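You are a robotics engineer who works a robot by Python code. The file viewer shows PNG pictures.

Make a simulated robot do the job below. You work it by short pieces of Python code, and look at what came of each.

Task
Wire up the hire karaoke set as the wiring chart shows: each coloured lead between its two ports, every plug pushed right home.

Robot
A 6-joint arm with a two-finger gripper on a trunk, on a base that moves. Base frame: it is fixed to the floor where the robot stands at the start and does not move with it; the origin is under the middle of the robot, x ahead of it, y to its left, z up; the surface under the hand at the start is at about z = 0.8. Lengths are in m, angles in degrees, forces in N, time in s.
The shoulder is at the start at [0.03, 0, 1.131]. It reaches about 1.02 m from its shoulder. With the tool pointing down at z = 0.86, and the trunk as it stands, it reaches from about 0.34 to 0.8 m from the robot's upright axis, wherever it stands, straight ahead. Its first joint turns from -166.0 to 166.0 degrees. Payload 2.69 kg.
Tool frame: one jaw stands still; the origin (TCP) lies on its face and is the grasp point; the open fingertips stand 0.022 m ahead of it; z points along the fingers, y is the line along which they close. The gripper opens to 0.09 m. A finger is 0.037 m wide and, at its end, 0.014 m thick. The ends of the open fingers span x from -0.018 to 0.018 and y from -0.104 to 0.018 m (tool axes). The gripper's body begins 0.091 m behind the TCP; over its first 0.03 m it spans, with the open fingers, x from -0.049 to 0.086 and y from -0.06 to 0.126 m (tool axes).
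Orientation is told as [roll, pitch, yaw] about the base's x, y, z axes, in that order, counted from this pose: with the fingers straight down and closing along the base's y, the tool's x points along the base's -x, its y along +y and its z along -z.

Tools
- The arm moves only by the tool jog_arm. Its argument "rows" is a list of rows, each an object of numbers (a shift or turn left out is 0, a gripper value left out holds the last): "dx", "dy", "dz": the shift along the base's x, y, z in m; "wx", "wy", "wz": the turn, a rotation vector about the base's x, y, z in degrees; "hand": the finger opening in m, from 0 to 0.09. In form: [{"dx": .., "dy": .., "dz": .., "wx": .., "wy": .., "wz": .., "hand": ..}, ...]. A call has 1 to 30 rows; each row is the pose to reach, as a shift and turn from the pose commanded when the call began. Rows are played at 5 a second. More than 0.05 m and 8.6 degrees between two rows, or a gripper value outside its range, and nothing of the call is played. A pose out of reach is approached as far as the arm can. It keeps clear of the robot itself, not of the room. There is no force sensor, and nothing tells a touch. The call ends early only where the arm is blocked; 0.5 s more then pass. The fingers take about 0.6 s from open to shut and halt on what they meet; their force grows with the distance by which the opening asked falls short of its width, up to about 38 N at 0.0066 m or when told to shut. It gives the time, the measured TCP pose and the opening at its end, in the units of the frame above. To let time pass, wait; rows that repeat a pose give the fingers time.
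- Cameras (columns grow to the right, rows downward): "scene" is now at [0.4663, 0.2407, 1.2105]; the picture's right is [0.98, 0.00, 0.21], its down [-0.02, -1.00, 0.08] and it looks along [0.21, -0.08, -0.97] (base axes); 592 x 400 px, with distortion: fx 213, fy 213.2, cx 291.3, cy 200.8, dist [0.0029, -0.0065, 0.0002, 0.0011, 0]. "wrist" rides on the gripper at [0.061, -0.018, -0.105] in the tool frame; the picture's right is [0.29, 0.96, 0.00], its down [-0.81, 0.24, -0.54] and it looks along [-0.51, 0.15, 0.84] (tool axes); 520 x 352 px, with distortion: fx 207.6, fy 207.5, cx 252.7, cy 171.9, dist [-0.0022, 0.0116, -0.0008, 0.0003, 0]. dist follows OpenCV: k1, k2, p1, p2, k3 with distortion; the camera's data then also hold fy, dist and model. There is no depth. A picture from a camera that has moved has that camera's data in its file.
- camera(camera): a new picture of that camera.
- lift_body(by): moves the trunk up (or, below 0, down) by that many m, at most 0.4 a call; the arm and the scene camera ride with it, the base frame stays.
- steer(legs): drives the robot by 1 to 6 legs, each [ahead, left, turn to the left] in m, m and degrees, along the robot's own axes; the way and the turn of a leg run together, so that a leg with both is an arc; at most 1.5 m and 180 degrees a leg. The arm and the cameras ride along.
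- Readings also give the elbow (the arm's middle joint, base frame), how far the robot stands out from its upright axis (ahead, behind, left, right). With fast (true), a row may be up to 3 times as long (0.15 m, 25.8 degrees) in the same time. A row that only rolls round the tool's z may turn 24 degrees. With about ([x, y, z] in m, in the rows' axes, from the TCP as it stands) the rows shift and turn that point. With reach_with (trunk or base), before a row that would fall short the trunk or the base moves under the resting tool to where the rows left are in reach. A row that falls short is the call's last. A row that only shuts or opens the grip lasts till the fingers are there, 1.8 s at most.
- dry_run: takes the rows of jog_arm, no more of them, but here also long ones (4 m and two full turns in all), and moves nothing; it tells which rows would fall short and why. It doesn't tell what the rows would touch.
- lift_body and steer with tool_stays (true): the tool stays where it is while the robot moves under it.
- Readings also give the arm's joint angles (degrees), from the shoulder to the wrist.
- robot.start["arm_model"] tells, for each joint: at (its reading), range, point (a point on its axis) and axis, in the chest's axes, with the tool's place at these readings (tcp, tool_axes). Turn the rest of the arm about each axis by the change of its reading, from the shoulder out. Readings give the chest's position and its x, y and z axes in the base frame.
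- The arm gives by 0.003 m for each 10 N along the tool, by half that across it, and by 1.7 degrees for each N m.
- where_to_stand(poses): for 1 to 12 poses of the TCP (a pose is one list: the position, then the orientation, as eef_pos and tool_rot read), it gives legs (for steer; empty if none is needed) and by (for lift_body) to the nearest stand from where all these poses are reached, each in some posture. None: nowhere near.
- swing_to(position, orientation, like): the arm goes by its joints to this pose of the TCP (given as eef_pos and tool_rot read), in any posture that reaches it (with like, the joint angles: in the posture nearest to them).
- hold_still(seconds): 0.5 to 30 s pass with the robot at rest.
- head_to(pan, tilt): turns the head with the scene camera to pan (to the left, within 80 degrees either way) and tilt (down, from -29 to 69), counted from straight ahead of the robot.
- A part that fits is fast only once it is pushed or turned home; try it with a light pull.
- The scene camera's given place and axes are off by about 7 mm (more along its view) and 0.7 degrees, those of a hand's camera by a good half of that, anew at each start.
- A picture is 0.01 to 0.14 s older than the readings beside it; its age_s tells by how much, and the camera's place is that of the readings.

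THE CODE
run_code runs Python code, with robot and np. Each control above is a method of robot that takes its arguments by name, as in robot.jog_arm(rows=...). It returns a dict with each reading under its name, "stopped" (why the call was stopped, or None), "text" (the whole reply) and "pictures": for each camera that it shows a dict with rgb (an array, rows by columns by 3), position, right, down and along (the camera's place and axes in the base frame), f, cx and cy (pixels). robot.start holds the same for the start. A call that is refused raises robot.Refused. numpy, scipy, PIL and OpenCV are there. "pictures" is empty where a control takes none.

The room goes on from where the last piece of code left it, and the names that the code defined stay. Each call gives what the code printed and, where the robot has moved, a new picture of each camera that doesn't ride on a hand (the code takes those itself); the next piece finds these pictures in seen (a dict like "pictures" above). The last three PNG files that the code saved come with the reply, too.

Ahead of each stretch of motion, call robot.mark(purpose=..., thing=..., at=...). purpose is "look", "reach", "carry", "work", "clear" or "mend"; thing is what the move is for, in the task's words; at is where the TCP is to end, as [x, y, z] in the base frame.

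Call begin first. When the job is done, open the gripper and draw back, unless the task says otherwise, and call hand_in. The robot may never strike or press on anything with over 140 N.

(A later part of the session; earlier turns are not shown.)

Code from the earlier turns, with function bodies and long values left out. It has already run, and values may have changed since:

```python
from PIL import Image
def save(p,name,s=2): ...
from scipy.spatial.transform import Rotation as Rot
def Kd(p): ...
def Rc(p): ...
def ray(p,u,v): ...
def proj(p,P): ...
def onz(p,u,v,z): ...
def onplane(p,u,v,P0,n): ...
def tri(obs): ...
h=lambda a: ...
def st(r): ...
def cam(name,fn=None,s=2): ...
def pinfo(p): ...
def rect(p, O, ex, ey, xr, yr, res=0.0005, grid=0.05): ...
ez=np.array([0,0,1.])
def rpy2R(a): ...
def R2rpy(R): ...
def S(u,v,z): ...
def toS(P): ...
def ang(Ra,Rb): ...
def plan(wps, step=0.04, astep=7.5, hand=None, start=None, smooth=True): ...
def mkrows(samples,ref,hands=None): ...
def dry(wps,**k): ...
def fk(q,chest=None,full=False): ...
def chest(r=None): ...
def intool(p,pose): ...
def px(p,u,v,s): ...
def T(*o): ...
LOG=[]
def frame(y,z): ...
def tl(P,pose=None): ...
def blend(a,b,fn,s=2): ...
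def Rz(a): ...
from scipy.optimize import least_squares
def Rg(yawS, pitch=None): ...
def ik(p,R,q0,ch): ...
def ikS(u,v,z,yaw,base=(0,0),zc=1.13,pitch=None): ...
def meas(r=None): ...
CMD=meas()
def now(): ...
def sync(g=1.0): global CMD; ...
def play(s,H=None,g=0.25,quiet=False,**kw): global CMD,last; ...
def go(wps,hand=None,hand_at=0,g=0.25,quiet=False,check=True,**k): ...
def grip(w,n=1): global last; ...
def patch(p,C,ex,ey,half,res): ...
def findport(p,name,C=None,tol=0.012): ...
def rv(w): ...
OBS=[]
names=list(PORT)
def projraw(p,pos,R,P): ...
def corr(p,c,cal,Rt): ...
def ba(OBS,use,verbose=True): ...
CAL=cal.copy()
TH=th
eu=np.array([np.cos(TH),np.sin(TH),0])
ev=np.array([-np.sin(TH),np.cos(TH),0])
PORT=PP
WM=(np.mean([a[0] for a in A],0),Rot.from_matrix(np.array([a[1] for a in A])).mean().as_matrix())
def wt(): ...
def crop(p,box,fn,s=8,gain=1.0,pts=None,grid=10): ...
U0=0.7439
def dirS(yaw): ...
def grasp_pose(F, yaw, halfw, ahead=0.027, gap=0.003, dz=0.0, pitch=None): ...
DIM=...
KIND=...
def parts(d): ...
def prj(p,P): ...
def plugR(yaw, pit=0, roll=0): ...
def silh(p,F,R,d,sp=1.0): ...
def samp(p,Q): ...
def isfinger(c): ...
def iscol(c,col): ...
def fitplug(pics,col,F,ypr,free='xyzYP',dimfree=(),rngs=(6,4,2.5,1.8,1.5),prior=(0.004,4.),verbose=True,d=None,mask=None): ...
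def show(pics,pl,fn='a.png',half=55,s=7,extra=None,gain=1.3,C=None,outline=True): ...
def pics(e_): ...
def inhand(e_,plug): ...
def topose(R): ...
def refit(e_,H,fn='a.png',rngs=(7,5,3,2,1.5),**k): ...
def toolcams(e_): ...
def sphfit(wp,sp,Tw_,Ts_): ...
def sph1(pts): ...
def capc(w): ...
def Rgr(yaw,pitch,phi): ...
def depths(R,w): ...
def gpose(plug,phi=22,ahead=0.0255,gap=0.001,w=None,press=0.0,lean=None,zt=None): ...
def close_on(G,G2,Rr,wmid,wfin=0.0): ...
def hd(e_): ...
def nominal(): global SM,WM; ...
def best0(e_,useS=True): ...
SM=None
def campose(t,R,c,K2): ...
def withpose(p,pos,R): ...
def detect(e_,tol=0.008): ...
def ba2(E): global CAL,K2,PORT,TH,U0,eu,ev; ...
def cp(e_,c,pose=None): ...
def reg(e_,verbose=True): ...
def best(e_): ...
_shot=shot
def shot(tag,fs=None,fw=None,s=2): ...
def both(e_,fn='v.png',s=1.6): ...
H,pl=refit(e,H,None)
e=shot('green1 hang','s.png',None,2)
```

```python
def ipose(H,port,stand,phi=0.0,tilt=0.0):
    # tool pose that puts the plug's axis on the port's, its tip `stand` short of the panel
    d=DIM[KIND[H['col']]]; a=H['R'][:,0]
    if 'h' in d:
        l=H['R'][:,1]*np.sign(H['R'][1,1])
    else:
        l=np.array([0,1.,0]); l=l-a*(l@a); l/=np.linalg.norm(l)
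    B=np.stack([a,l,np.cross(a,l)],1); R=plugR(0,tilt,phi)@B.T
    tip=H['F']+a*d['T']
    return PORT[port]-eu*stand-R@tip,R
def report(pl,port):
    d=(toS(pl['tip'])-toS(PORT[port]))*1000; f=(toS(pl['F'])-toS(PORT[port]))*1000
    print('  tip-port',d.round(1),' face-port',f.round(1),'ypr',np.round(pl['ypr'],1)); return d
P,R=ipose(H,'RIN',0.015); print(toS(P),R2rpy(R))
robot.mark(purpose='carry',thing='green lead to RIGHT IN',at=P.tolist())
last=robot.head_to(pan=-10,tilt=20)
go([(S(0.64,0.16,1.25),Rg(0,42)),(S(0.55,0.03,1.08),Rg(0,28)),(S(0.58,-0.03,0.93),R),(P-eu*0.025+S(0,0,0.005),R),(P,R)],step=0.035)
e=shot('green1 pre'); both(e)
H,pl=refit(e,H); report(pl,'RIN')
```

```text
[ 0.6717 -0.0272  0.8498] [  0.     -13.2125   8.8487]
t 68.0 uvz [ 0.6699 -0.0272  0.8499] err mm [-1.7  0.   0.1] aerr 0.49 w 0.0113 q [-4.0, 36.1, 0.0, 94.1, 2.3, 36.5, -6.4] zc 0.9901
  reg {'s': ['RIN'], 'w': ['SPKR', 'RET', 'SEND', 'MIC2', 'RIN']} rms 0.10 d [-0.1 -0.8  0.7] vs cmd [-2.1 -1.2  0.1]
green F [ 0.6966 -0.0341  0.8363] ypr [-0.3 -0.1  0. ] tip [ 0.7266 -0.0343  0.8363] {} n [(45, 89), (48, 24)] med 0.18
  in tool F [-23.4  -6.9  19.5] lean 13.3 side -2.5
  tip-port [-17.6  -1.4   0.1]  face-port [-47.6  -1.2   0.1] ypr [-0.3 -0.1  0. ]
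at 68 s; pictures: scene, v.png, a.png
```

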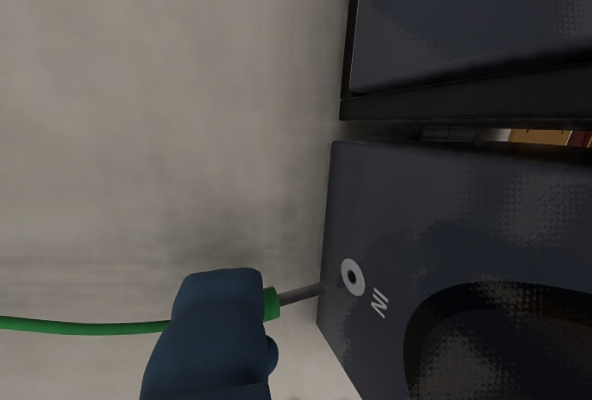

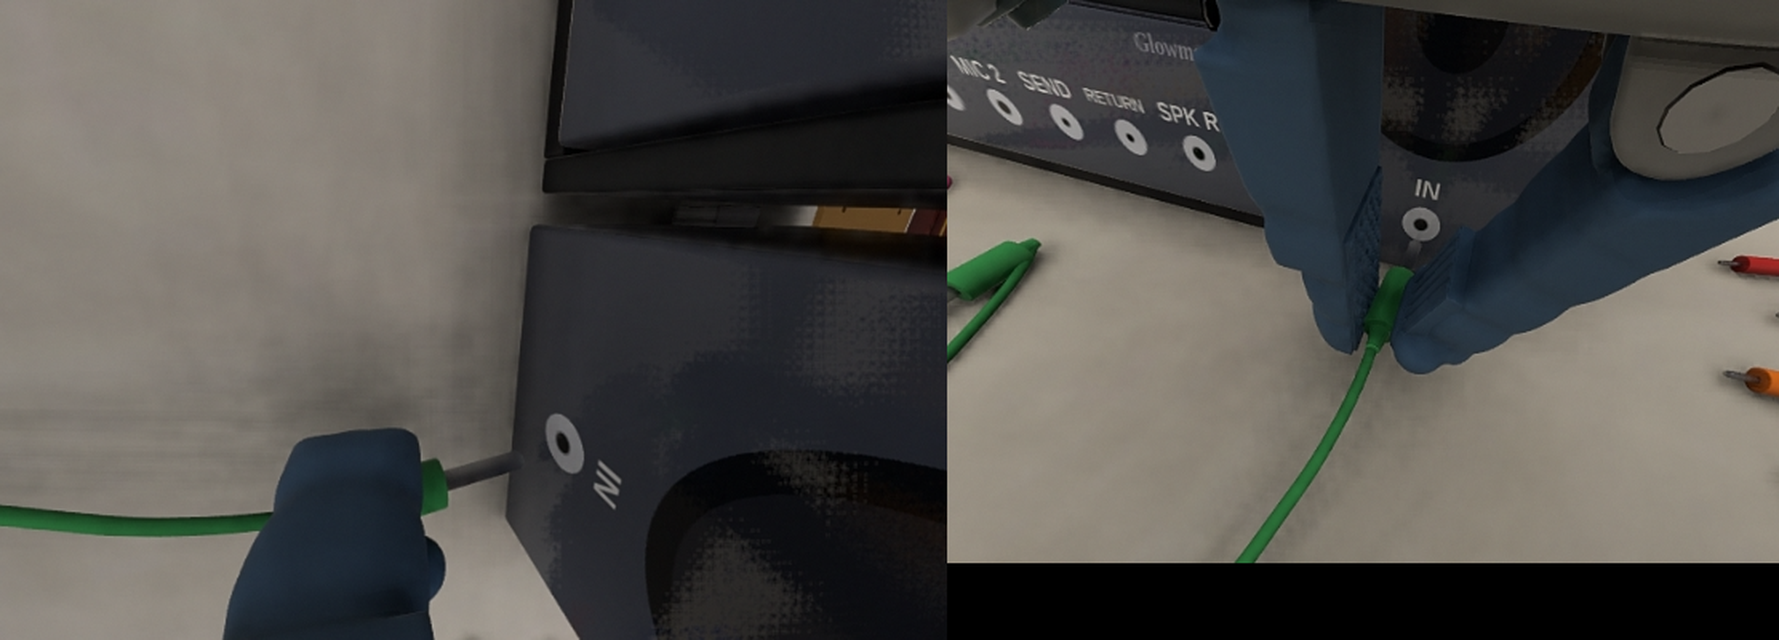

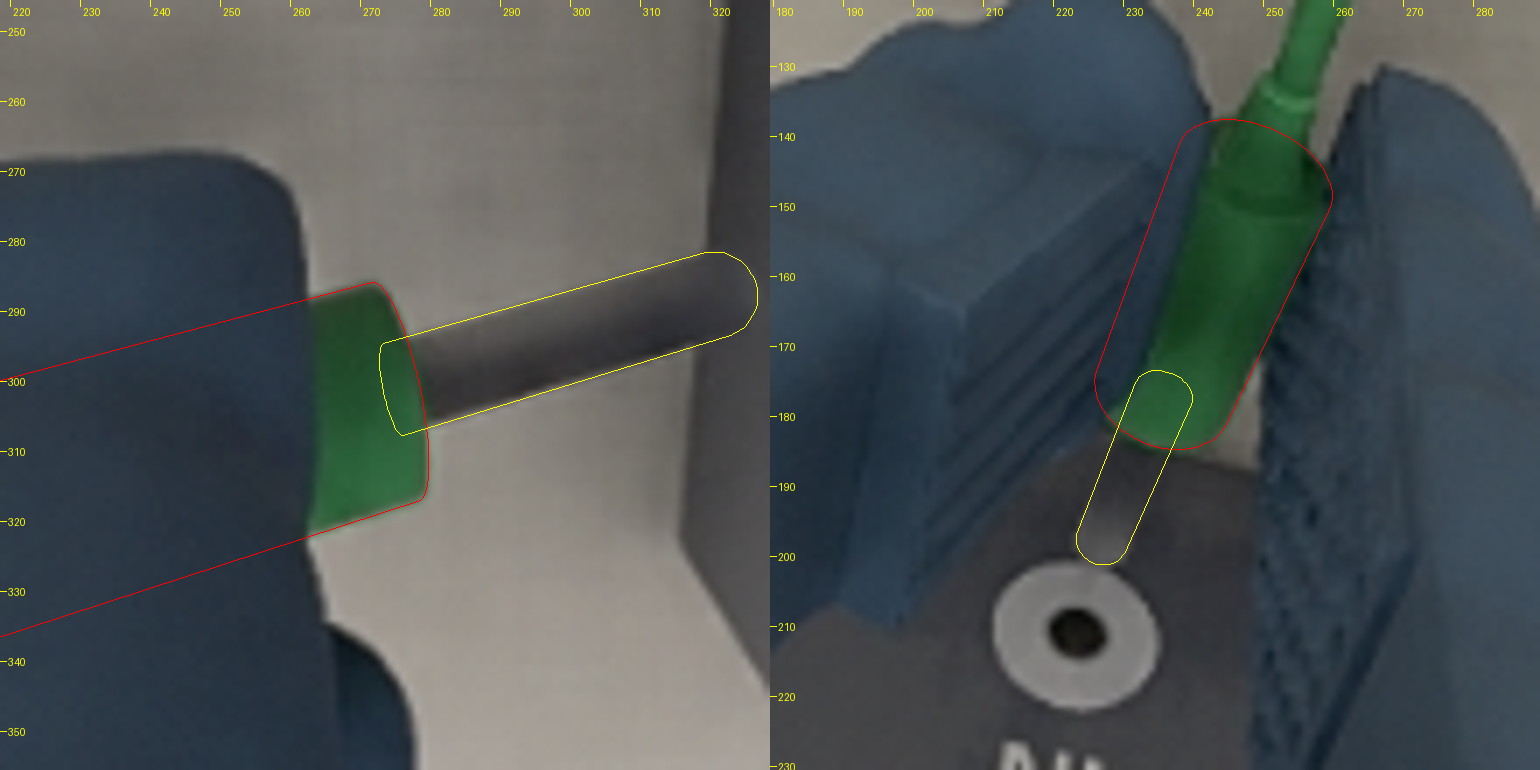

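```python
def shift(pts,H_=None,quiet=False):
    t,R=now(); return play([(t+S(*np.array(p)*0.001),R) for p in pts],H_,g=0,quiet=quiet)
robot.mark(purpose='work',thing='green plug into RIGHT IN',at=ipose(H,'RIN',-0.030)[0].tolist())
shift([(6,1.0,0),(12,1.4,-0.1),(16,1.4,-0.1)])
e=shot('green1 mouth'); H,pl=refit(e,H,rngs=(3,2,1.5)); d=report(pl,'RIN')
```

```text
t 69.0 uvz [ 0.6861 -0.0271  0.8506] err mm [-1.2 -1.3  0.9] aerr 0.37 w 0.0113 q [-4.2, 38.0, 0.0, 90.4, 2.1, 38.3, -6.1] zc 0.9901
  reg {'s': [], 'w': ['SPKR', 'RET', 'SEND', 'MIC2', 'RIN']} rms 0.11 d [-0.7 -0.5 -0.6] vs cmd [-1.9 -1.   0.3]
green F [ 0.7129 -0.0325  0.8364] ypr [-0.2  0.1  0. ] tip [ 0.7429 -0.0326  0.8364] {} n [(45, 93), (43, 35)] med 0.19
  in tool F [-23.5  -6.9  19.5] lean 13.2 side -2.3
  tip-port [-1.3  0.3  0.2]  face-port [-31.3   0.4   0.2] ypr [-0.2  0.1  0. ]
at 69 s; pictures: scene, a.png
```

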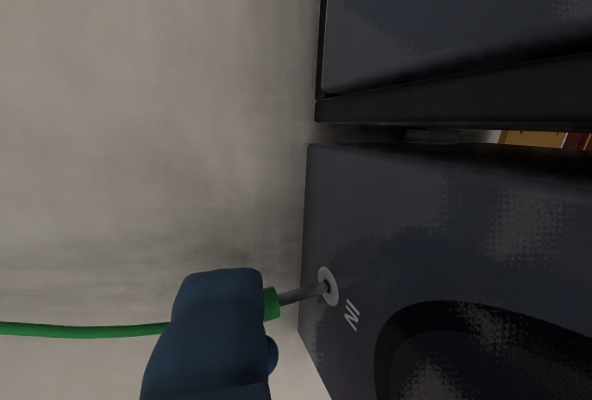

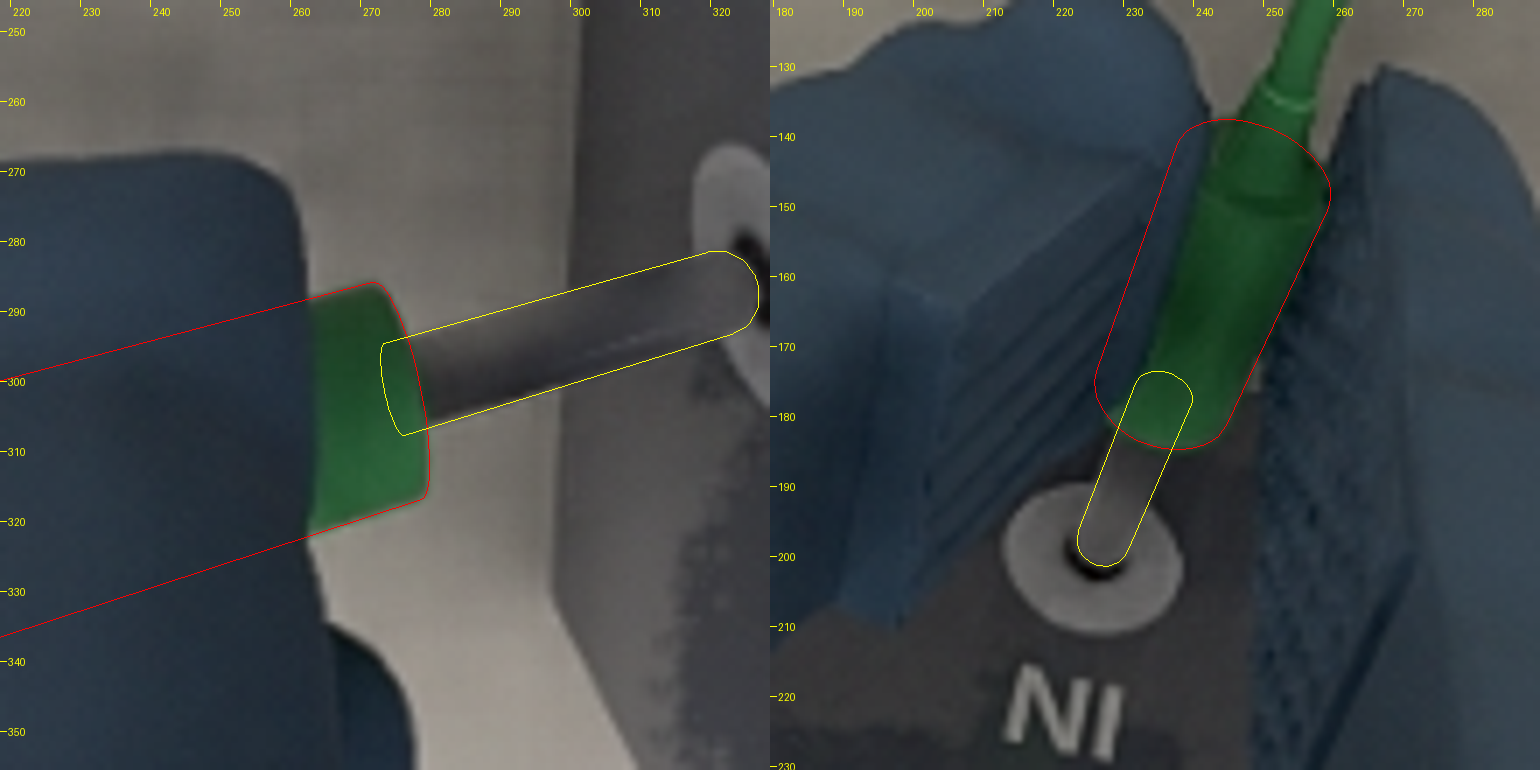

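```python
shift([(4,-0.2,-0.1),(9,-0.3,-0.2),(15,-0.3,-0.2),(21,-0.3,-0.2),(25,-0.3,-0.2),(28,-0.3,-0.2)])
def hidden_tip(ip,k,q): return k==1
e=shot('green1 in28'); both(e); H,pl=refit(e,H,rngs=(3,2,1.5),mask=hidden_tip); d=report(pl,'RIN')
```

```text
t 70.6 uvz [ 0.7134 -0.0257  0.8508] err mm [-1.8  0.4  1.3] aerr 0.43 w 0.0113 q [-4.2, 41.6, 0.0, 83.6, 1.9, 42.0, -5.8] zc 0.9913
  reg {'s': [], 'w': ['SPKR', 'RET', 'SEND']} rms 0.02 d [-0.8 -0.1 -0.2] vs cmd [-3.7 -0.1  0.8]
green F [ 0.7389 -0.0321  0.8366] ypr [-0.8  0.3  0. ] tip [ 0.7689 -0.0326  0.8367] {} n [(44, 0), (25, 0)] med 0.10
  in tool F [-23.4  -7.   19.3] lean 12.5 side -3.0
  tip-port [24.7  0.4  0.6]  face-port [-5.3  0.8  0.4] ypr [-0.8  0.3  0. ]
at 71 s; pictures: scene, v.png, a.png
```

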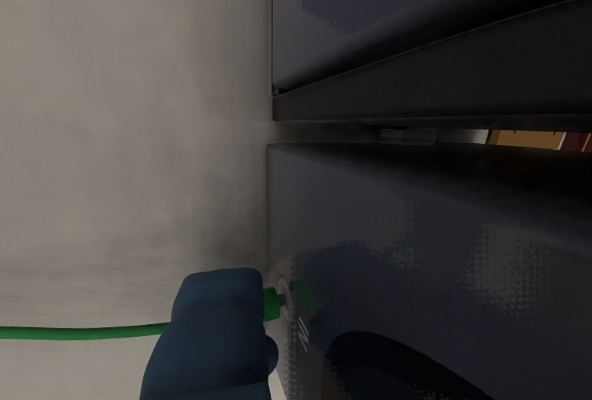

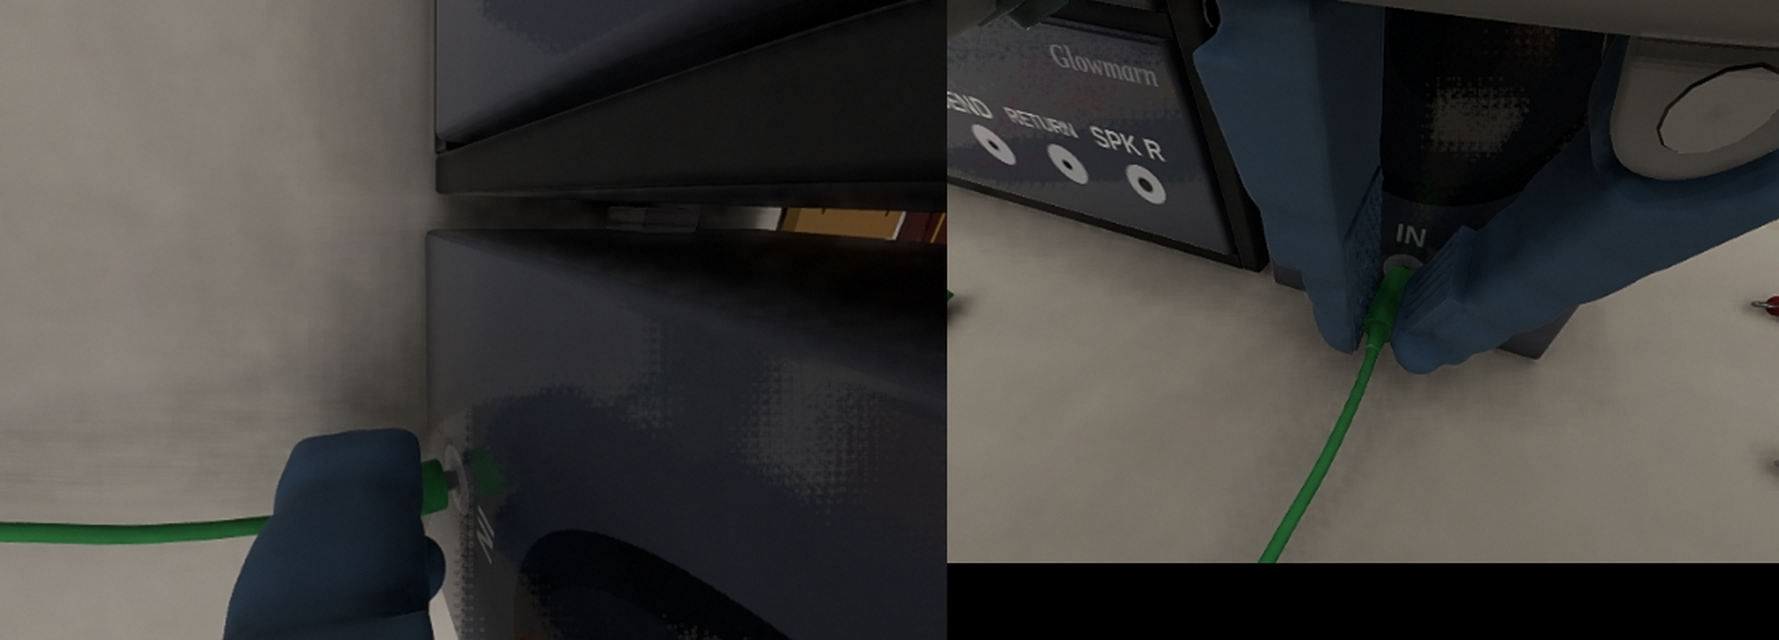

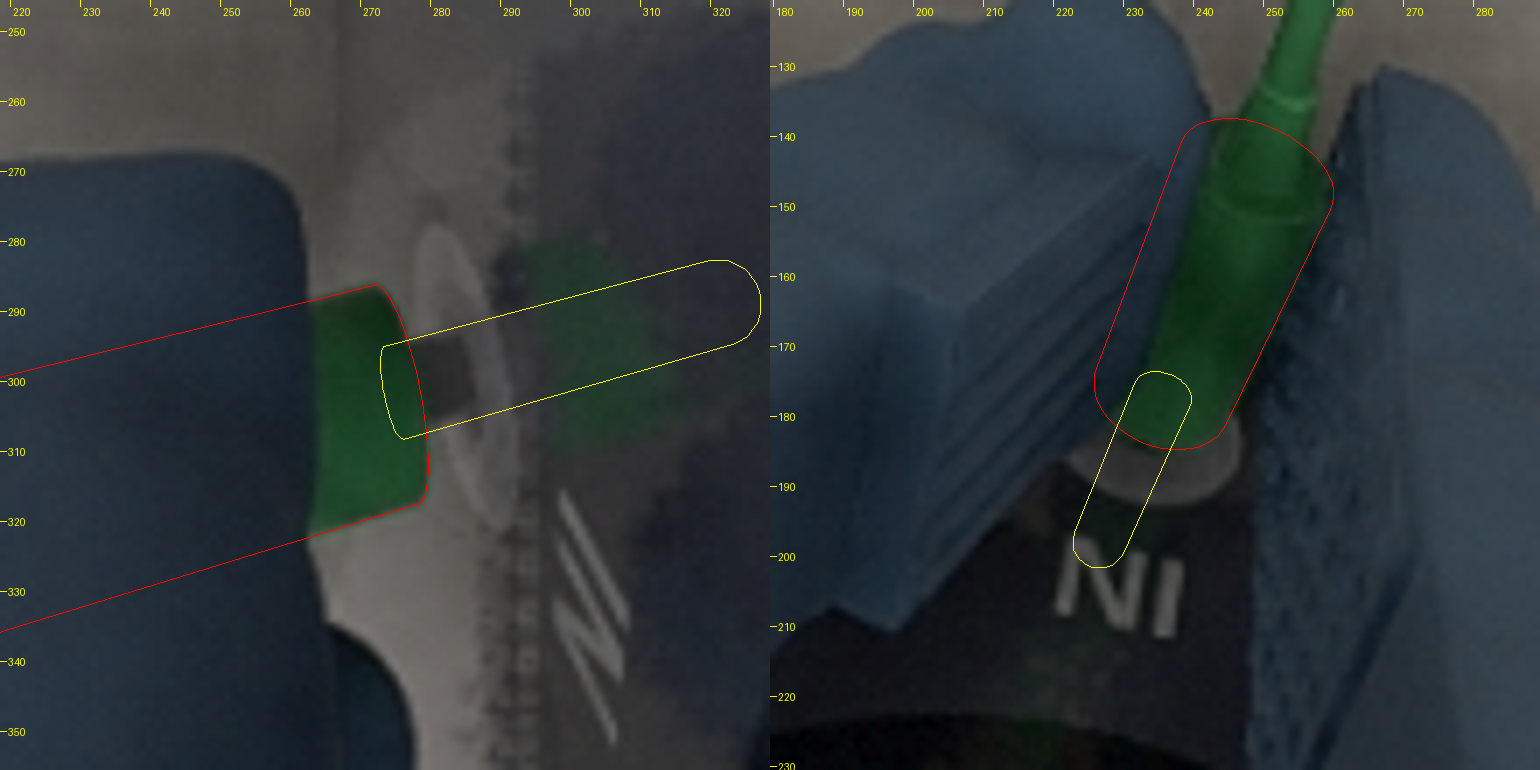

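```python
shift([(2,0,0),(4,0,0),(6,0,0)])
e=shot('green1 in34'); H,pl=refit(e,H,rngs=(3,2,1.5),mask=hidden_tip); d=report(pl,'RIN')
```

```text
t 71.4 uvz [ 0.716  -0.0265  0.8509] err mm [-5.2 -0.4  1.4] aerr 0.56 w 0.0113 q [-4.3, 42.4, 0.0, 82.2, 1.8, 42.8, -5.5] zc 0.9913
  reg {'s': [], 'w': ['SPKR', 'RET', 'SEND']} rms 0.04 d [-0.3 -0.1 -0.5] vs cmd [-4.9 -0.3  0.9]
green F [ 0.7437 -0.0328  0.8362] ypr [-1.6 -1.7  0. ] tip [ 0.7736 -0.0336  0.8353] {} n [(44, 0), (41, 0)] med 0.20
  in tool F [-23.3  -7.4  19.7] lean 14.3 side -3.6
  tip-port [29.4 -0.7 -0.8]  face-port [-0.6  0.2  0.1] ypr [-1.6 -1.7  0. ]
at 71 s; pictures: scene, a.png
```

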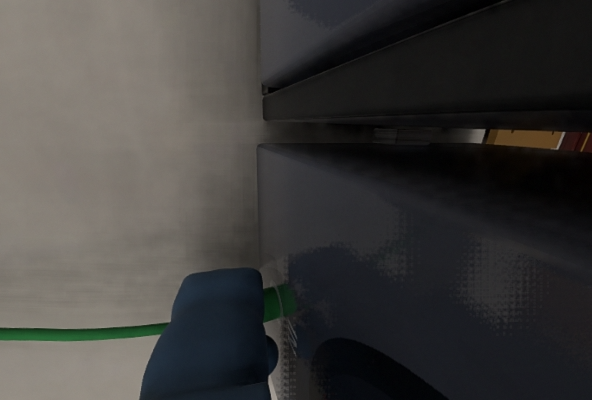

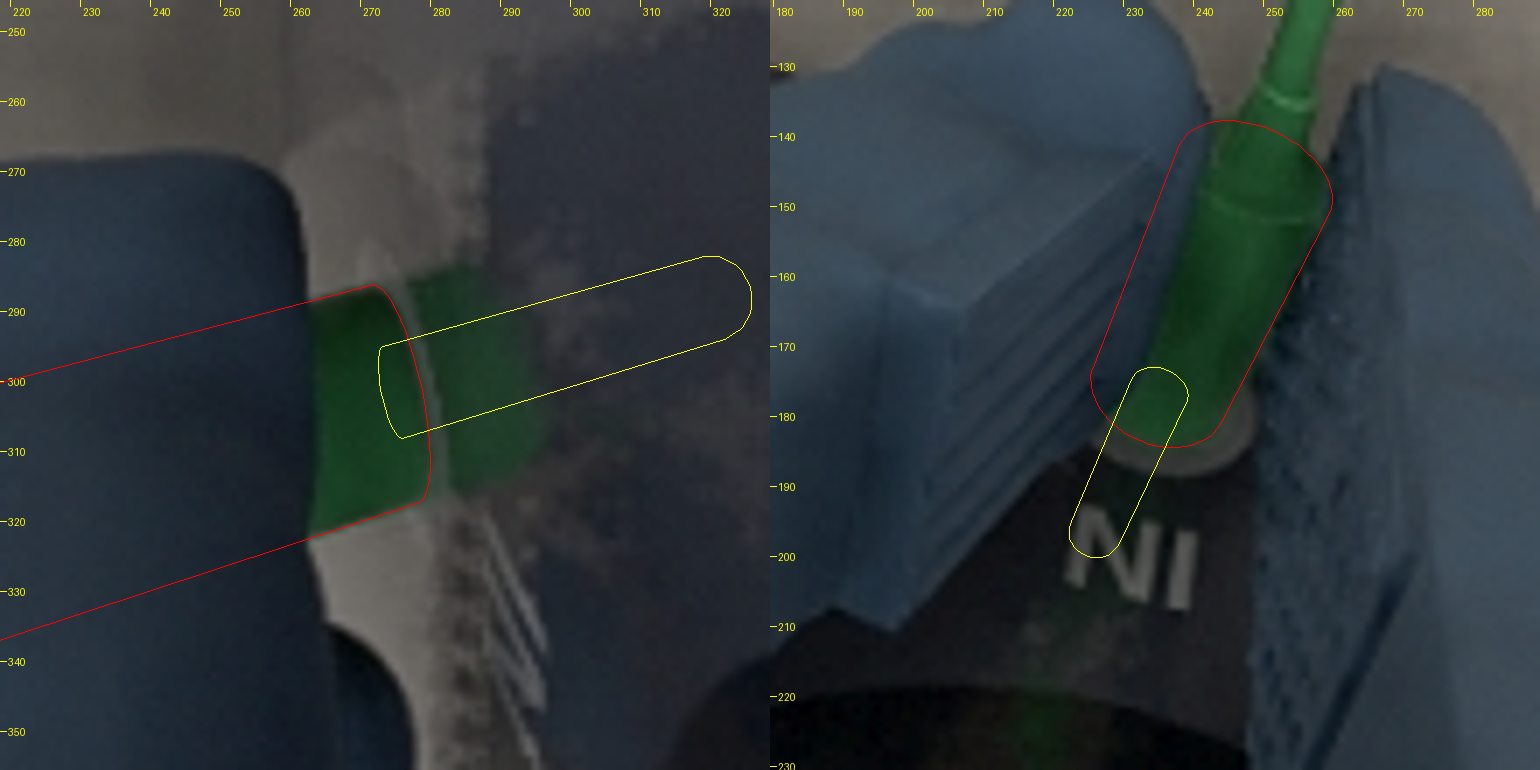

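```python
def gapview(es,fn='g.png'):
    ims=[crop(x['s'],(245,265,315,335),None,8,1.8) for x in es]
    I=Image.new('RGB',(sum(i.width for i in ims),ims[0].height)); x=0
    for i in ims: I.paste(i,(x,0)); x+=i.width
    I.save(fn)
ea=e
shift([(1.5,0,0)])
eb=shot('green1 in35.5'); _,pl=refit(eb,H,None,rngs=(3,2,1.5),mask=hidden_tip); d=report(pl,'RIN')
shift([(-2.5,0,0),(-5.0,0,0)])
ec=shot('green1 pull'); _,pl=refit(ec,H,None,rngs=(3,2,1.5),mask=hidden_tip); d=report(pl,'RIN')
gapview([ea,eb,ec])
```

```text
t 71.8 uvz [ 0.716  -0.0266  0.8509] err mm [-6.7 -0.5  1.4] aerr 0.78 w 0.0113 q [-4.3, 42.5, 0.0, 81.9, 1.9, 43.1, -5.6] zc 0.9905
  reg {'s': [], 'w': ['SPKR', 'RET', 'SEND']} rms 0.05 d [ 0.2  0.5 -0.4] vs cmd [-5.7 -0.   0.5]
green F [ 0.7442 -0.0324  0.8358] ypr [-1.4 -1.4  0. ] tip [ 0.7742 -0.0331  0.8351] {} n [(41, 0), (35, 0)] med 0.16
  in tool F [-23.3  -7.3  19.6] lean 13.9 side -3.4
  tip-port [30.  -0.1 -1.1]  face-port [ 0.   0.6 -0.3] ypr [-1.4 -1.4  0. ]
t 72.4 uvz [ 0.7159 -0.0268  0.8507] err mm [-1.8 -0.7  1.2] aerr 0.27 w 0.0113 q [-4.2, 42.0, 0.0, 82.9, 2.1, 42.1, -6.0] zc 0.9905
  reg {'s': [], 'w': ['SPKR', 'RET', 'SEND']} rms 0.03 d [-0.1  0.4 -0.5] vs cmd [-0.9 -0.4  0.4]
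green F [ 0.7442 -0.0327  0.836 ] ypr [-1.8 -1.2  0. ] tip [ 0.7742 -0.0336  0.8354] {} n [(43, 0), (34, 0)] med 0.12
  in tool F [-23.3  -7.3  19.6] lean 14.2 side -4.0
  tip-port [30.  -0.7 -0.8]  face-port [-0.   0.3 -0.1] ypr [-1.8 -1.2  0. ]
at 72 s; pictures: scene, g.png
```

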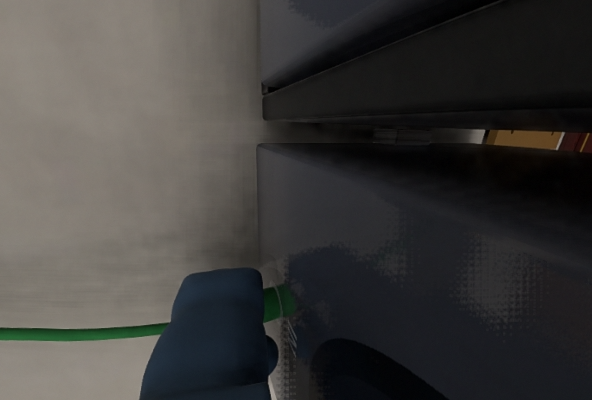

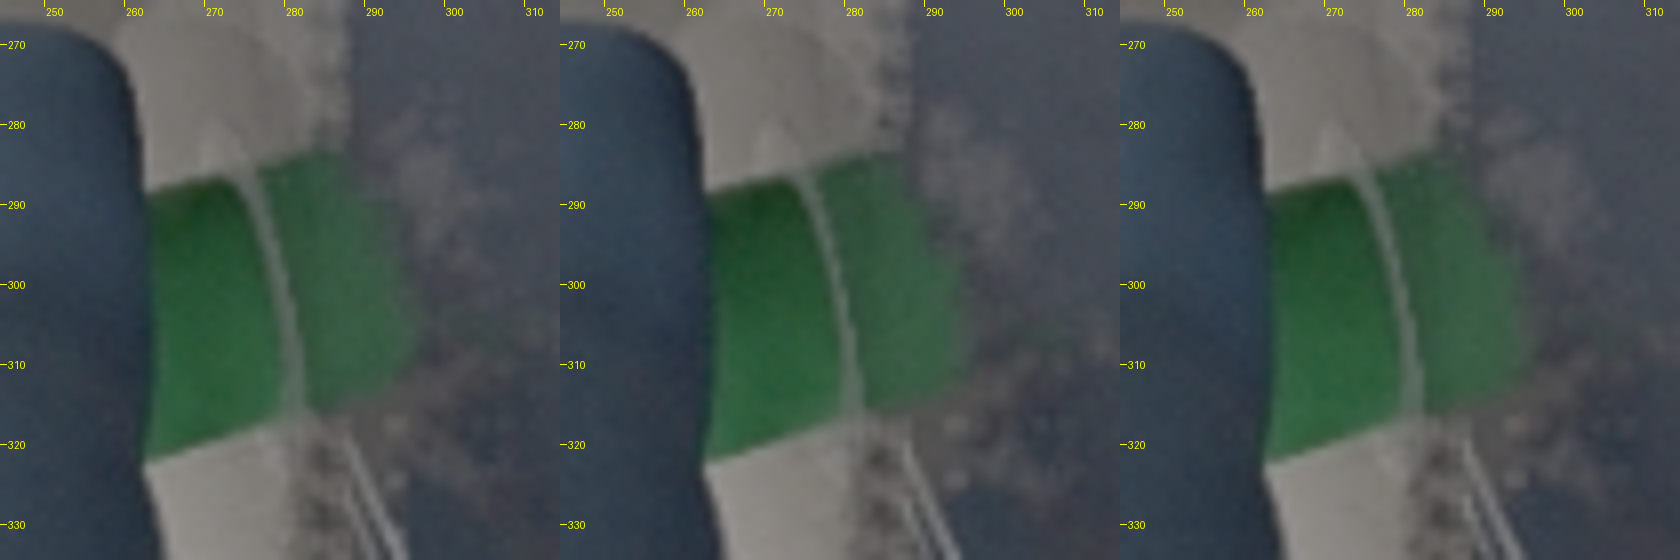

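```python
ep=[x for x in LOG if x['tag']=='green1 pre'][0]; Wp=cp(ep,'w')
for uv in [(462,200),(473,194),(515,173)]: print(toS(onz(Wp,*uv,0.8095)))
def release(w=0.022,back=0.035,up=0.06):
    t,R=now()
    play([(t,R),(t+R[:,1]*0.001,R),(t+R[:,1]*0.0015-R[:,2]*0.008-eu*0.002,R),(t+R[:,1]*0.0015-R[:,2]*0.022-eu*0.008,R),(t-eu*back*.7+ez*up*.75,R),(t-eu*back+ez*up,R)],[w]*6,g=0)
robot.mark(purpose='clear',thing='green plug in RIGHT IN',at=(CMD[0]+S(-0.05,0,0.07)).tolist())
grip(0.022)
t,R=now()
go([(t+R[:,1]*0.0015-R[:,2]*0.02-eu*0.008,R),(t+S(-0.06,0.01,0.07),R),(S(0.60,0.06,0.98),Rg(10,10))],step=0.03)
e=shot('green1 left'); both(e)
```

```text
[0.6752 0.172  0.8095]
[0.6657 0.1717 0.8095]
[0.6368 0.1724 0.8095]
width 0.0223 None [ 0.7161 -0.0267  0.8511]
t 75.2 uvz [0.6003 0.0601 0.9803] err mm [0.3 0.1 0.3] aerr 0.31 w 0.0223 q [-12.7, 20.6, 0.0, 97.2, 0.9, 51.9, -4.6] zc 0.9898
  reg {'s': ['SPKR', 'RET', 'SEND', 'MIC2', 'EOUT', 'EIN'], 'w': ['SPKR', 'MIC1', 'MUSR', 'MUSL', 'SPKL', 'LIN', 'EOUT', 'OUTR', 'OUTL', 'PVID', 'PPAD', 'LINK']} rms 0.14 d [0.8 0.  0.6] vs cmd [1.2 0.2 0.8]
at 75 s; pictures: scene, v.png
```

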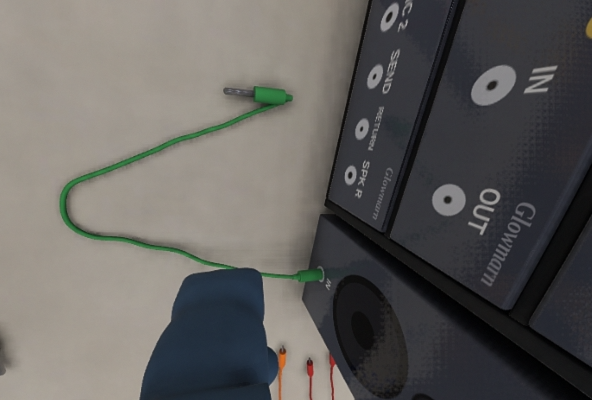

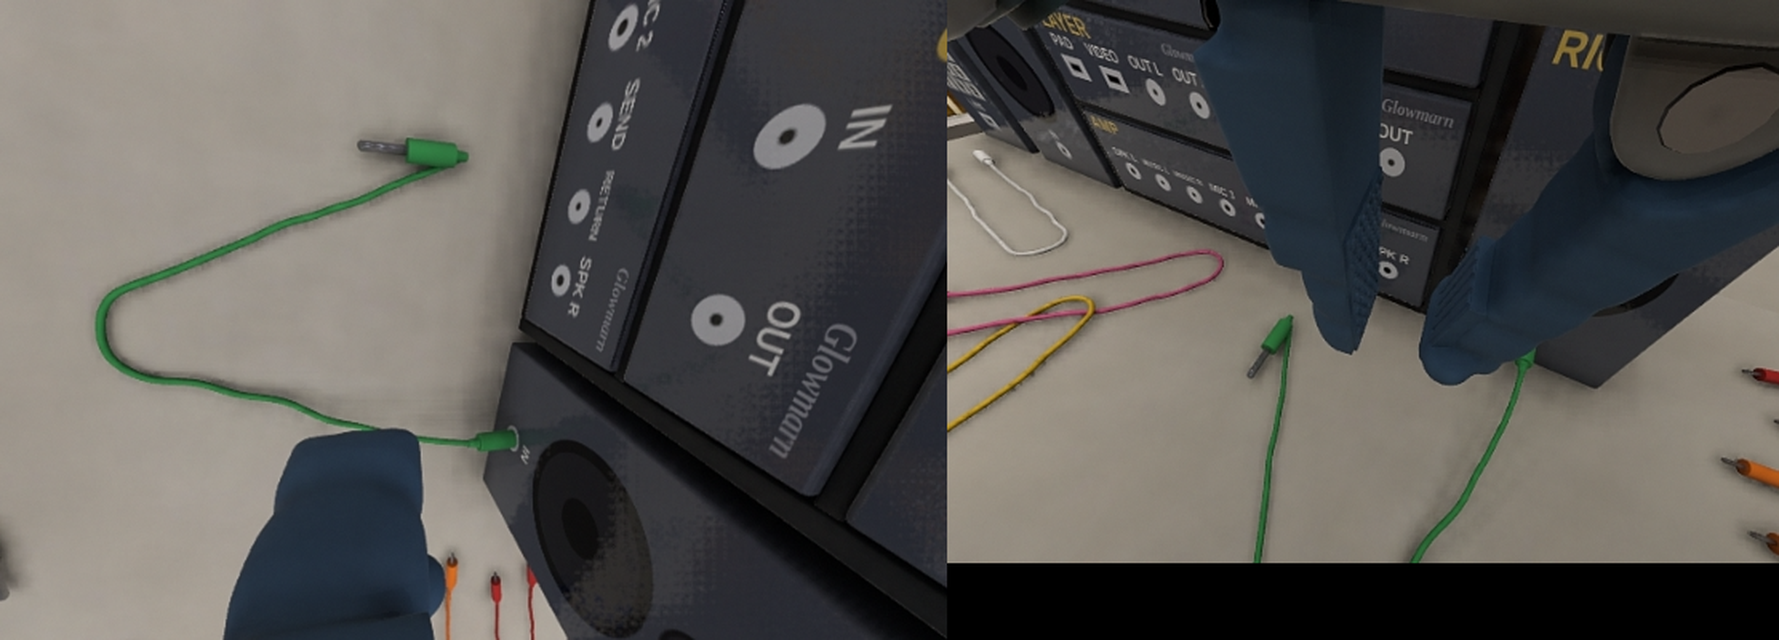

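```python
def topview(e_,vr,ur,fn='t.png',z=0.808,res=0.0004,cams='sw',grid=0.02):
    ims=[rect(cp(e_,c),[0,0,z],ev,eu,vr,ur,res,grid) for c in cams]
    I=Image.new('RGB',(sum(i.width for i in ims),ims[0].height)); x=0
    for i in ims: I.paste(i,(x,0)); x+=i.width
    I.save(fn)
pl=fitplug(pics(e),'green',S(0.635,0.172,0.8095),[180,0,0]); show(pics(e),pl,half=40,s=9)
topview(e,(0.26,-0.08),(0.76,0.40),res=0.00045)
```

```text
green F [0.6352 0.1721 0.8084] ypr [186.6  -0.3   0. ] tip [0.6054 0.1686 0.8082] {} n [(62, 62), (42, 41)] med 0.13
at 75 s; pictures: a.png, t.png
```

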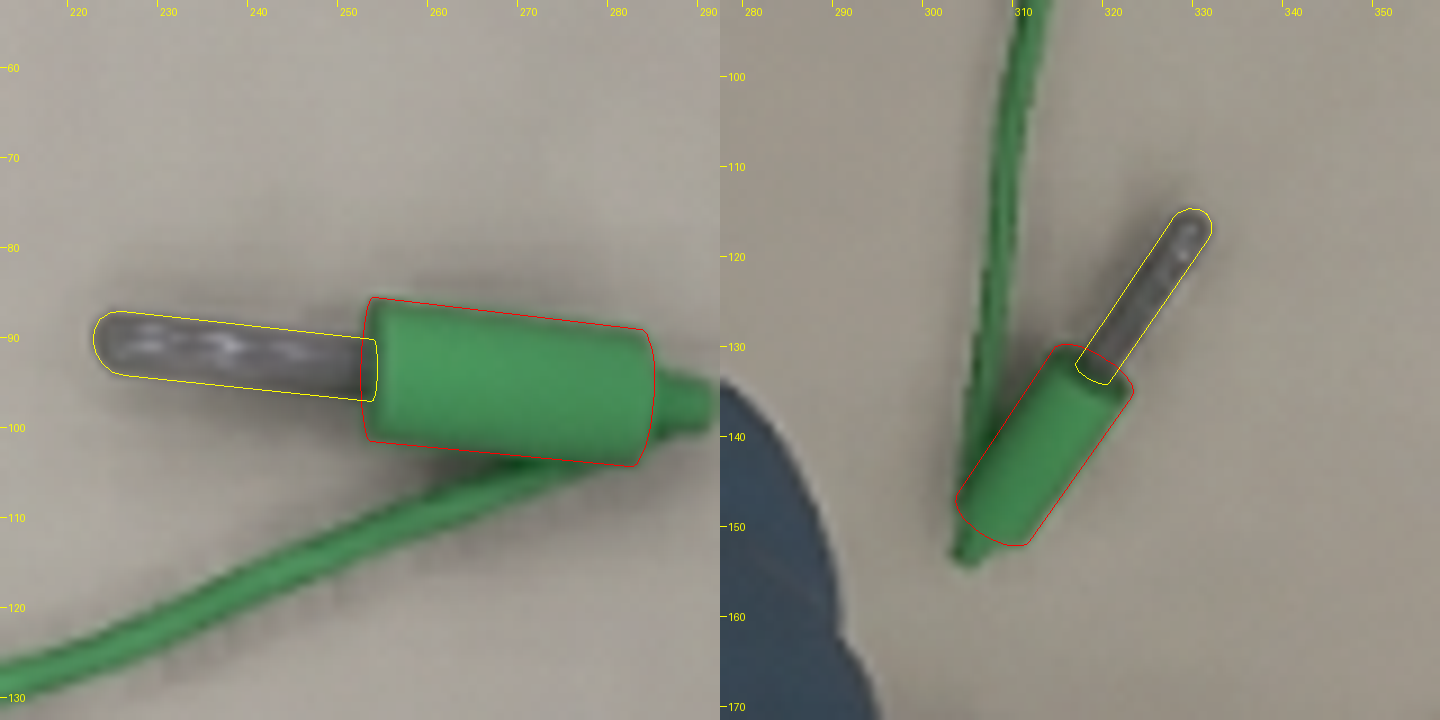

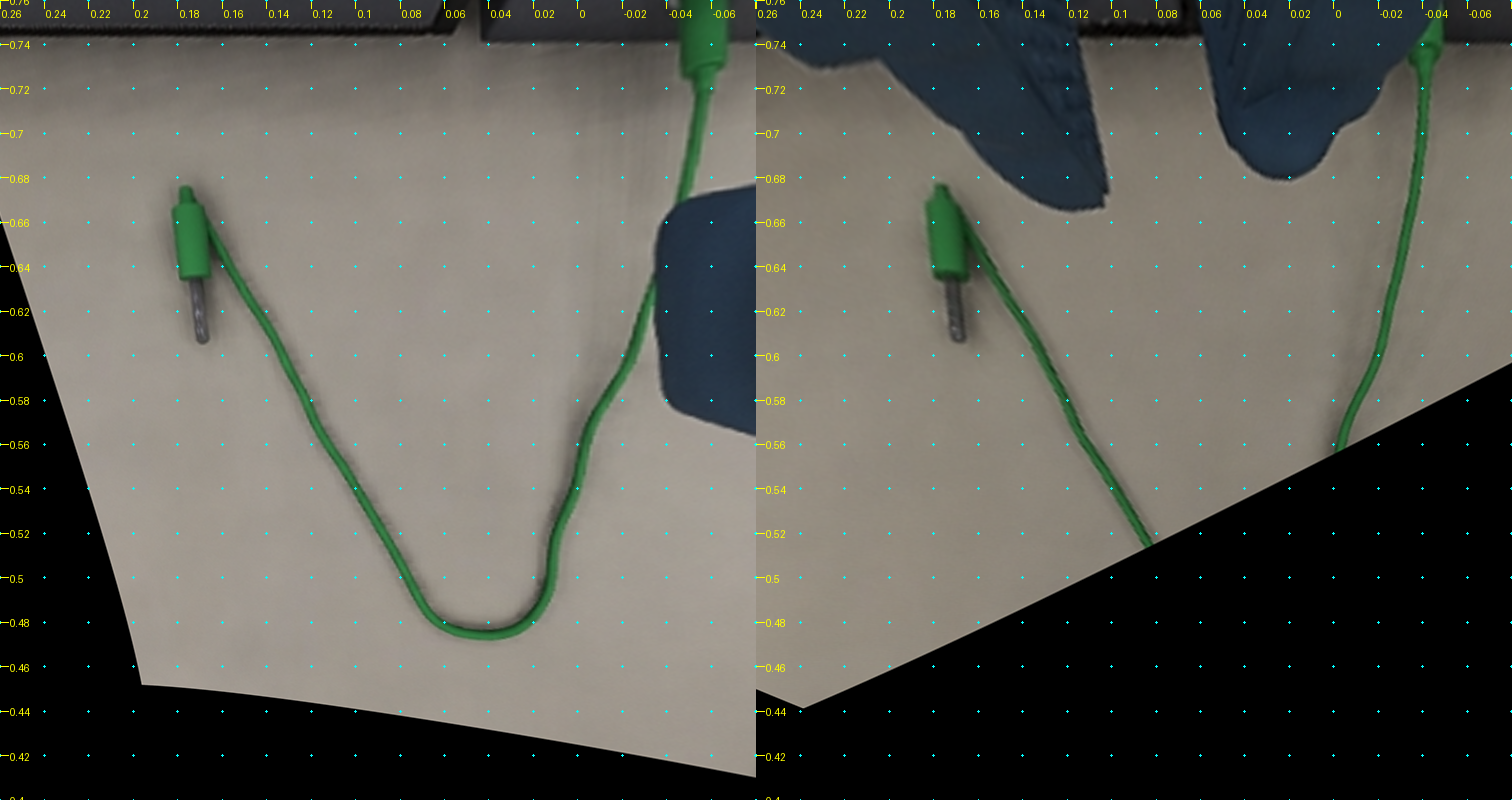

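```python
ZT=0.8011; PITCH=18.
def resync(e_):
    global CMD
    CMD=tuple(x.copy() for x in best(e_))
def rev(plug):
    q=dict(plug); q['F']=plug['F']-plug['R'][:,0]*plug['d']['L']; q['ypr']=np.array([plug['ypr'][0]-180,-plug['ypr'][1],0]); return q
def descend(plug,phi=22,w0=None,**k):
    r=plug['d']['r']; w0=w0 or 2*r+0.0065
    G,Rr=gpose(plug,phi,w=w0,gap=0.0015,**k); G2,_=gpose(plug,phi,w=2*r-0.0015,gap=-0.001,press=0.0015,**k)
    ax=rv(dirS(plug['ypr'][0])*np.radians(phi))@ez
    return G,G2,Rr,ax,w0
resync(e)
q=rev(pl); G,G2,Rr,ax,w0=descend(q,ahead=0.0165,lean=4)
print(toS(G),toS(G2))
robot.mark(purpose='mend',thing='green lead, free plug landed backwards',at=G2.tolist())
go([(G+ax*0.06,Rr),(G+ax*0.025,Rr)],step=0.03,hand=w0,g=0)
e=shot('green2 hover'); resync(e); pl=fitplug(pics(e),'green',pl['F'],pl['ypr'],rngs=(4,2.5,1.8,1.5)); show(pics(e),pl)
q=rev(pl); G,G2,Rr,ax,w0=descend(q,ahead=0.0165,lean=4)
go([(G,Rr)],step=0.012,g=0)
e=shot('green2 at'); both(e); plb=fitplug(pics(e),'green',pl['F'],pl['ypr'],rngs=(4,2.5,1.8,1.5)); H=inhand(e,plb); print(H['F'])
```

```text
[0.6493 0.1763 0.8256] [0.6494 0.1754 0.8211]
t 77.3 uvz [0.6495 0.1678 0.8467] err mm [-0.9  0.8 -2.1] aerr 0.64 w 0.0209 q [-14.1, 41.3, 0.0, 86.7, 28.4, 51.2, -16.1] zc 0.9906
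  reg {'s': ['RET', 'SEND', 'MIC2', 'MIC1'], 'w': ['RET', 'MUSR', 'MUSL', 'SPKL', 'PPAD', 'LINK']} rms 0.22 d [0.8 0.2 0.2] vs cmd [-0.4  0.2 -1.9]
green F [0.6356 0.1726 0.8083] ypr [186.5   0.2   0. ] tip [0.6057 0.1692 0.8084] {} n [(10, 77), (66, 68)] med 0.12
t 78.3 uvz [0.6501 0.1749 0.8285] err mm [ 0.4 -1.8  2.9] aerr 0.07 w 0.0199 q [-14.9, 42.8, 0.0, 87.2, 29.4, 48.9, -16.9] zc 0.9906
  reg {'s': ['SEND', 'MIC2'], 'w': ['RET', 'MUSR', 'MUSL', 'SPKL', 'LIN']} rms 0.25 d [ 0.3  0.1 -0. ] vs cmd [-0.  -1.1  2.8]
green F [0.6358 0.173  0.8082] ypr [186.5  -0.2   0. ] tip [0.606  0.1696 0.808 ] {} n [(0, 83), (78, 71)] med 0.16
[ 0.0152 -0.0084  0.0174]
at 78 s; pictures: scene, a.png, v.png
```

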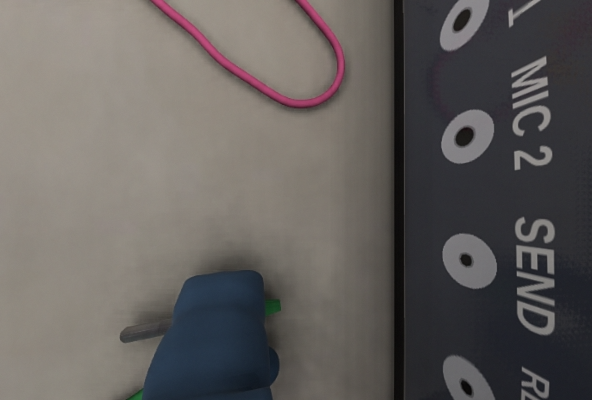

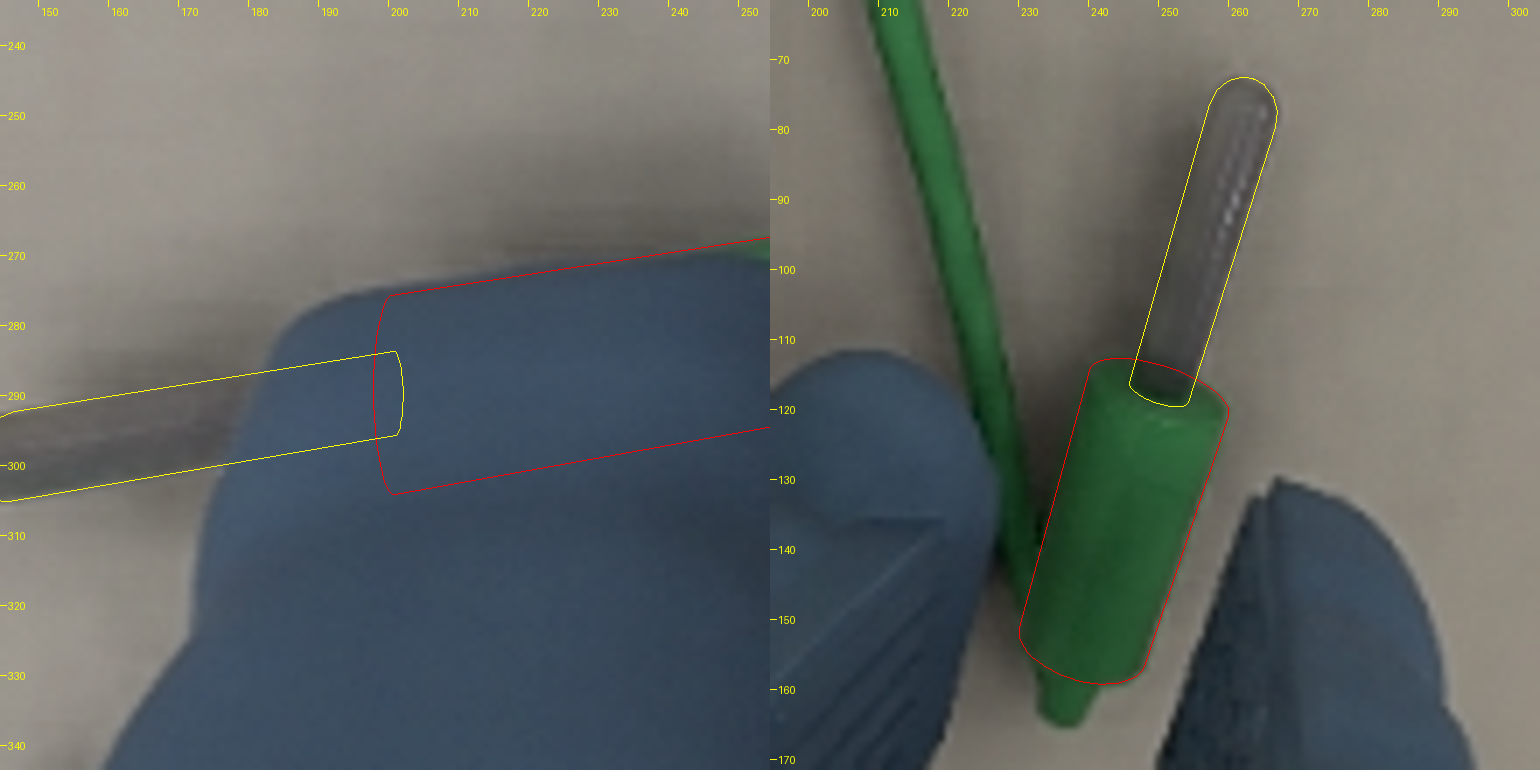

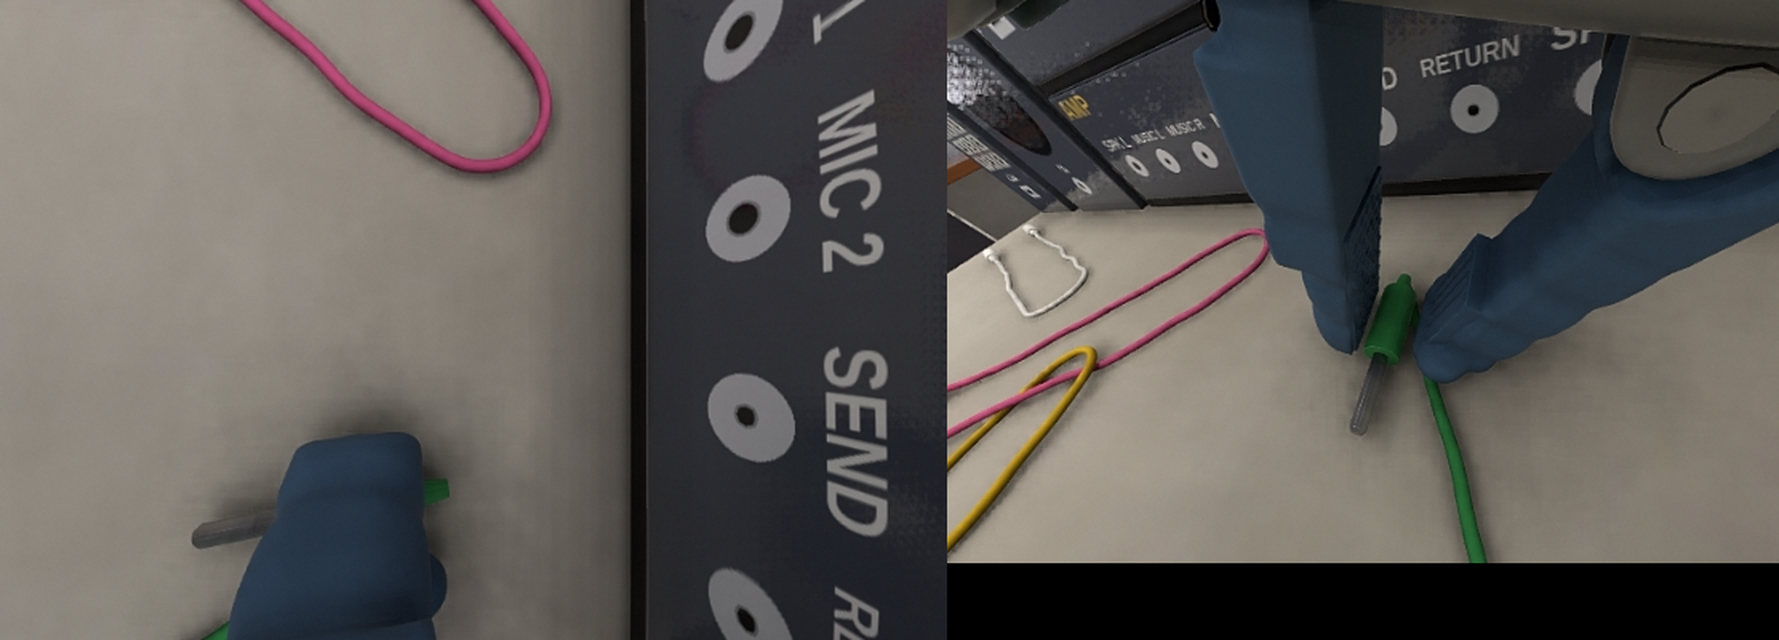

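```python
close_on(G,G2,Rr,0.0165)
e=shot('green2 closed'); both(e); H['F']+=[0,0.002,-0.003]; H,pl=refit(e,H,rngs=(4,3,2,1.5))
```

```text
t 79.3 uvz [0.6487 0.1752 0.824 ] err mm [-1.  -0.6  2.9] aerr 0.07 w 0.0084 q [-14.8, 43.2, 0.0, 87.3, 29.7, 48.5, -17.3] zc 0.9898
  reg {'s': ['SEND', 'MIC2'], 'w': ['RET', 'MUSR', 'MUSL', 'SPKL', 'LIN']} rms 0.30 d [ 0.8 -0.1  0.4] vs cmd [-0.2 -0.9  3.4]
green F [0.6364 0.1741 0.8079] ypr [-174.     0.4    0. ] tip [0.6066 0.1709 0.8081] {} n [(0, 100), (54, 85)] med 0.19
  in tool F [14.2 -5.5 14.7] lean -175.9 side 0.7
at 79 s; pictures: scene, v.png, a.png
```

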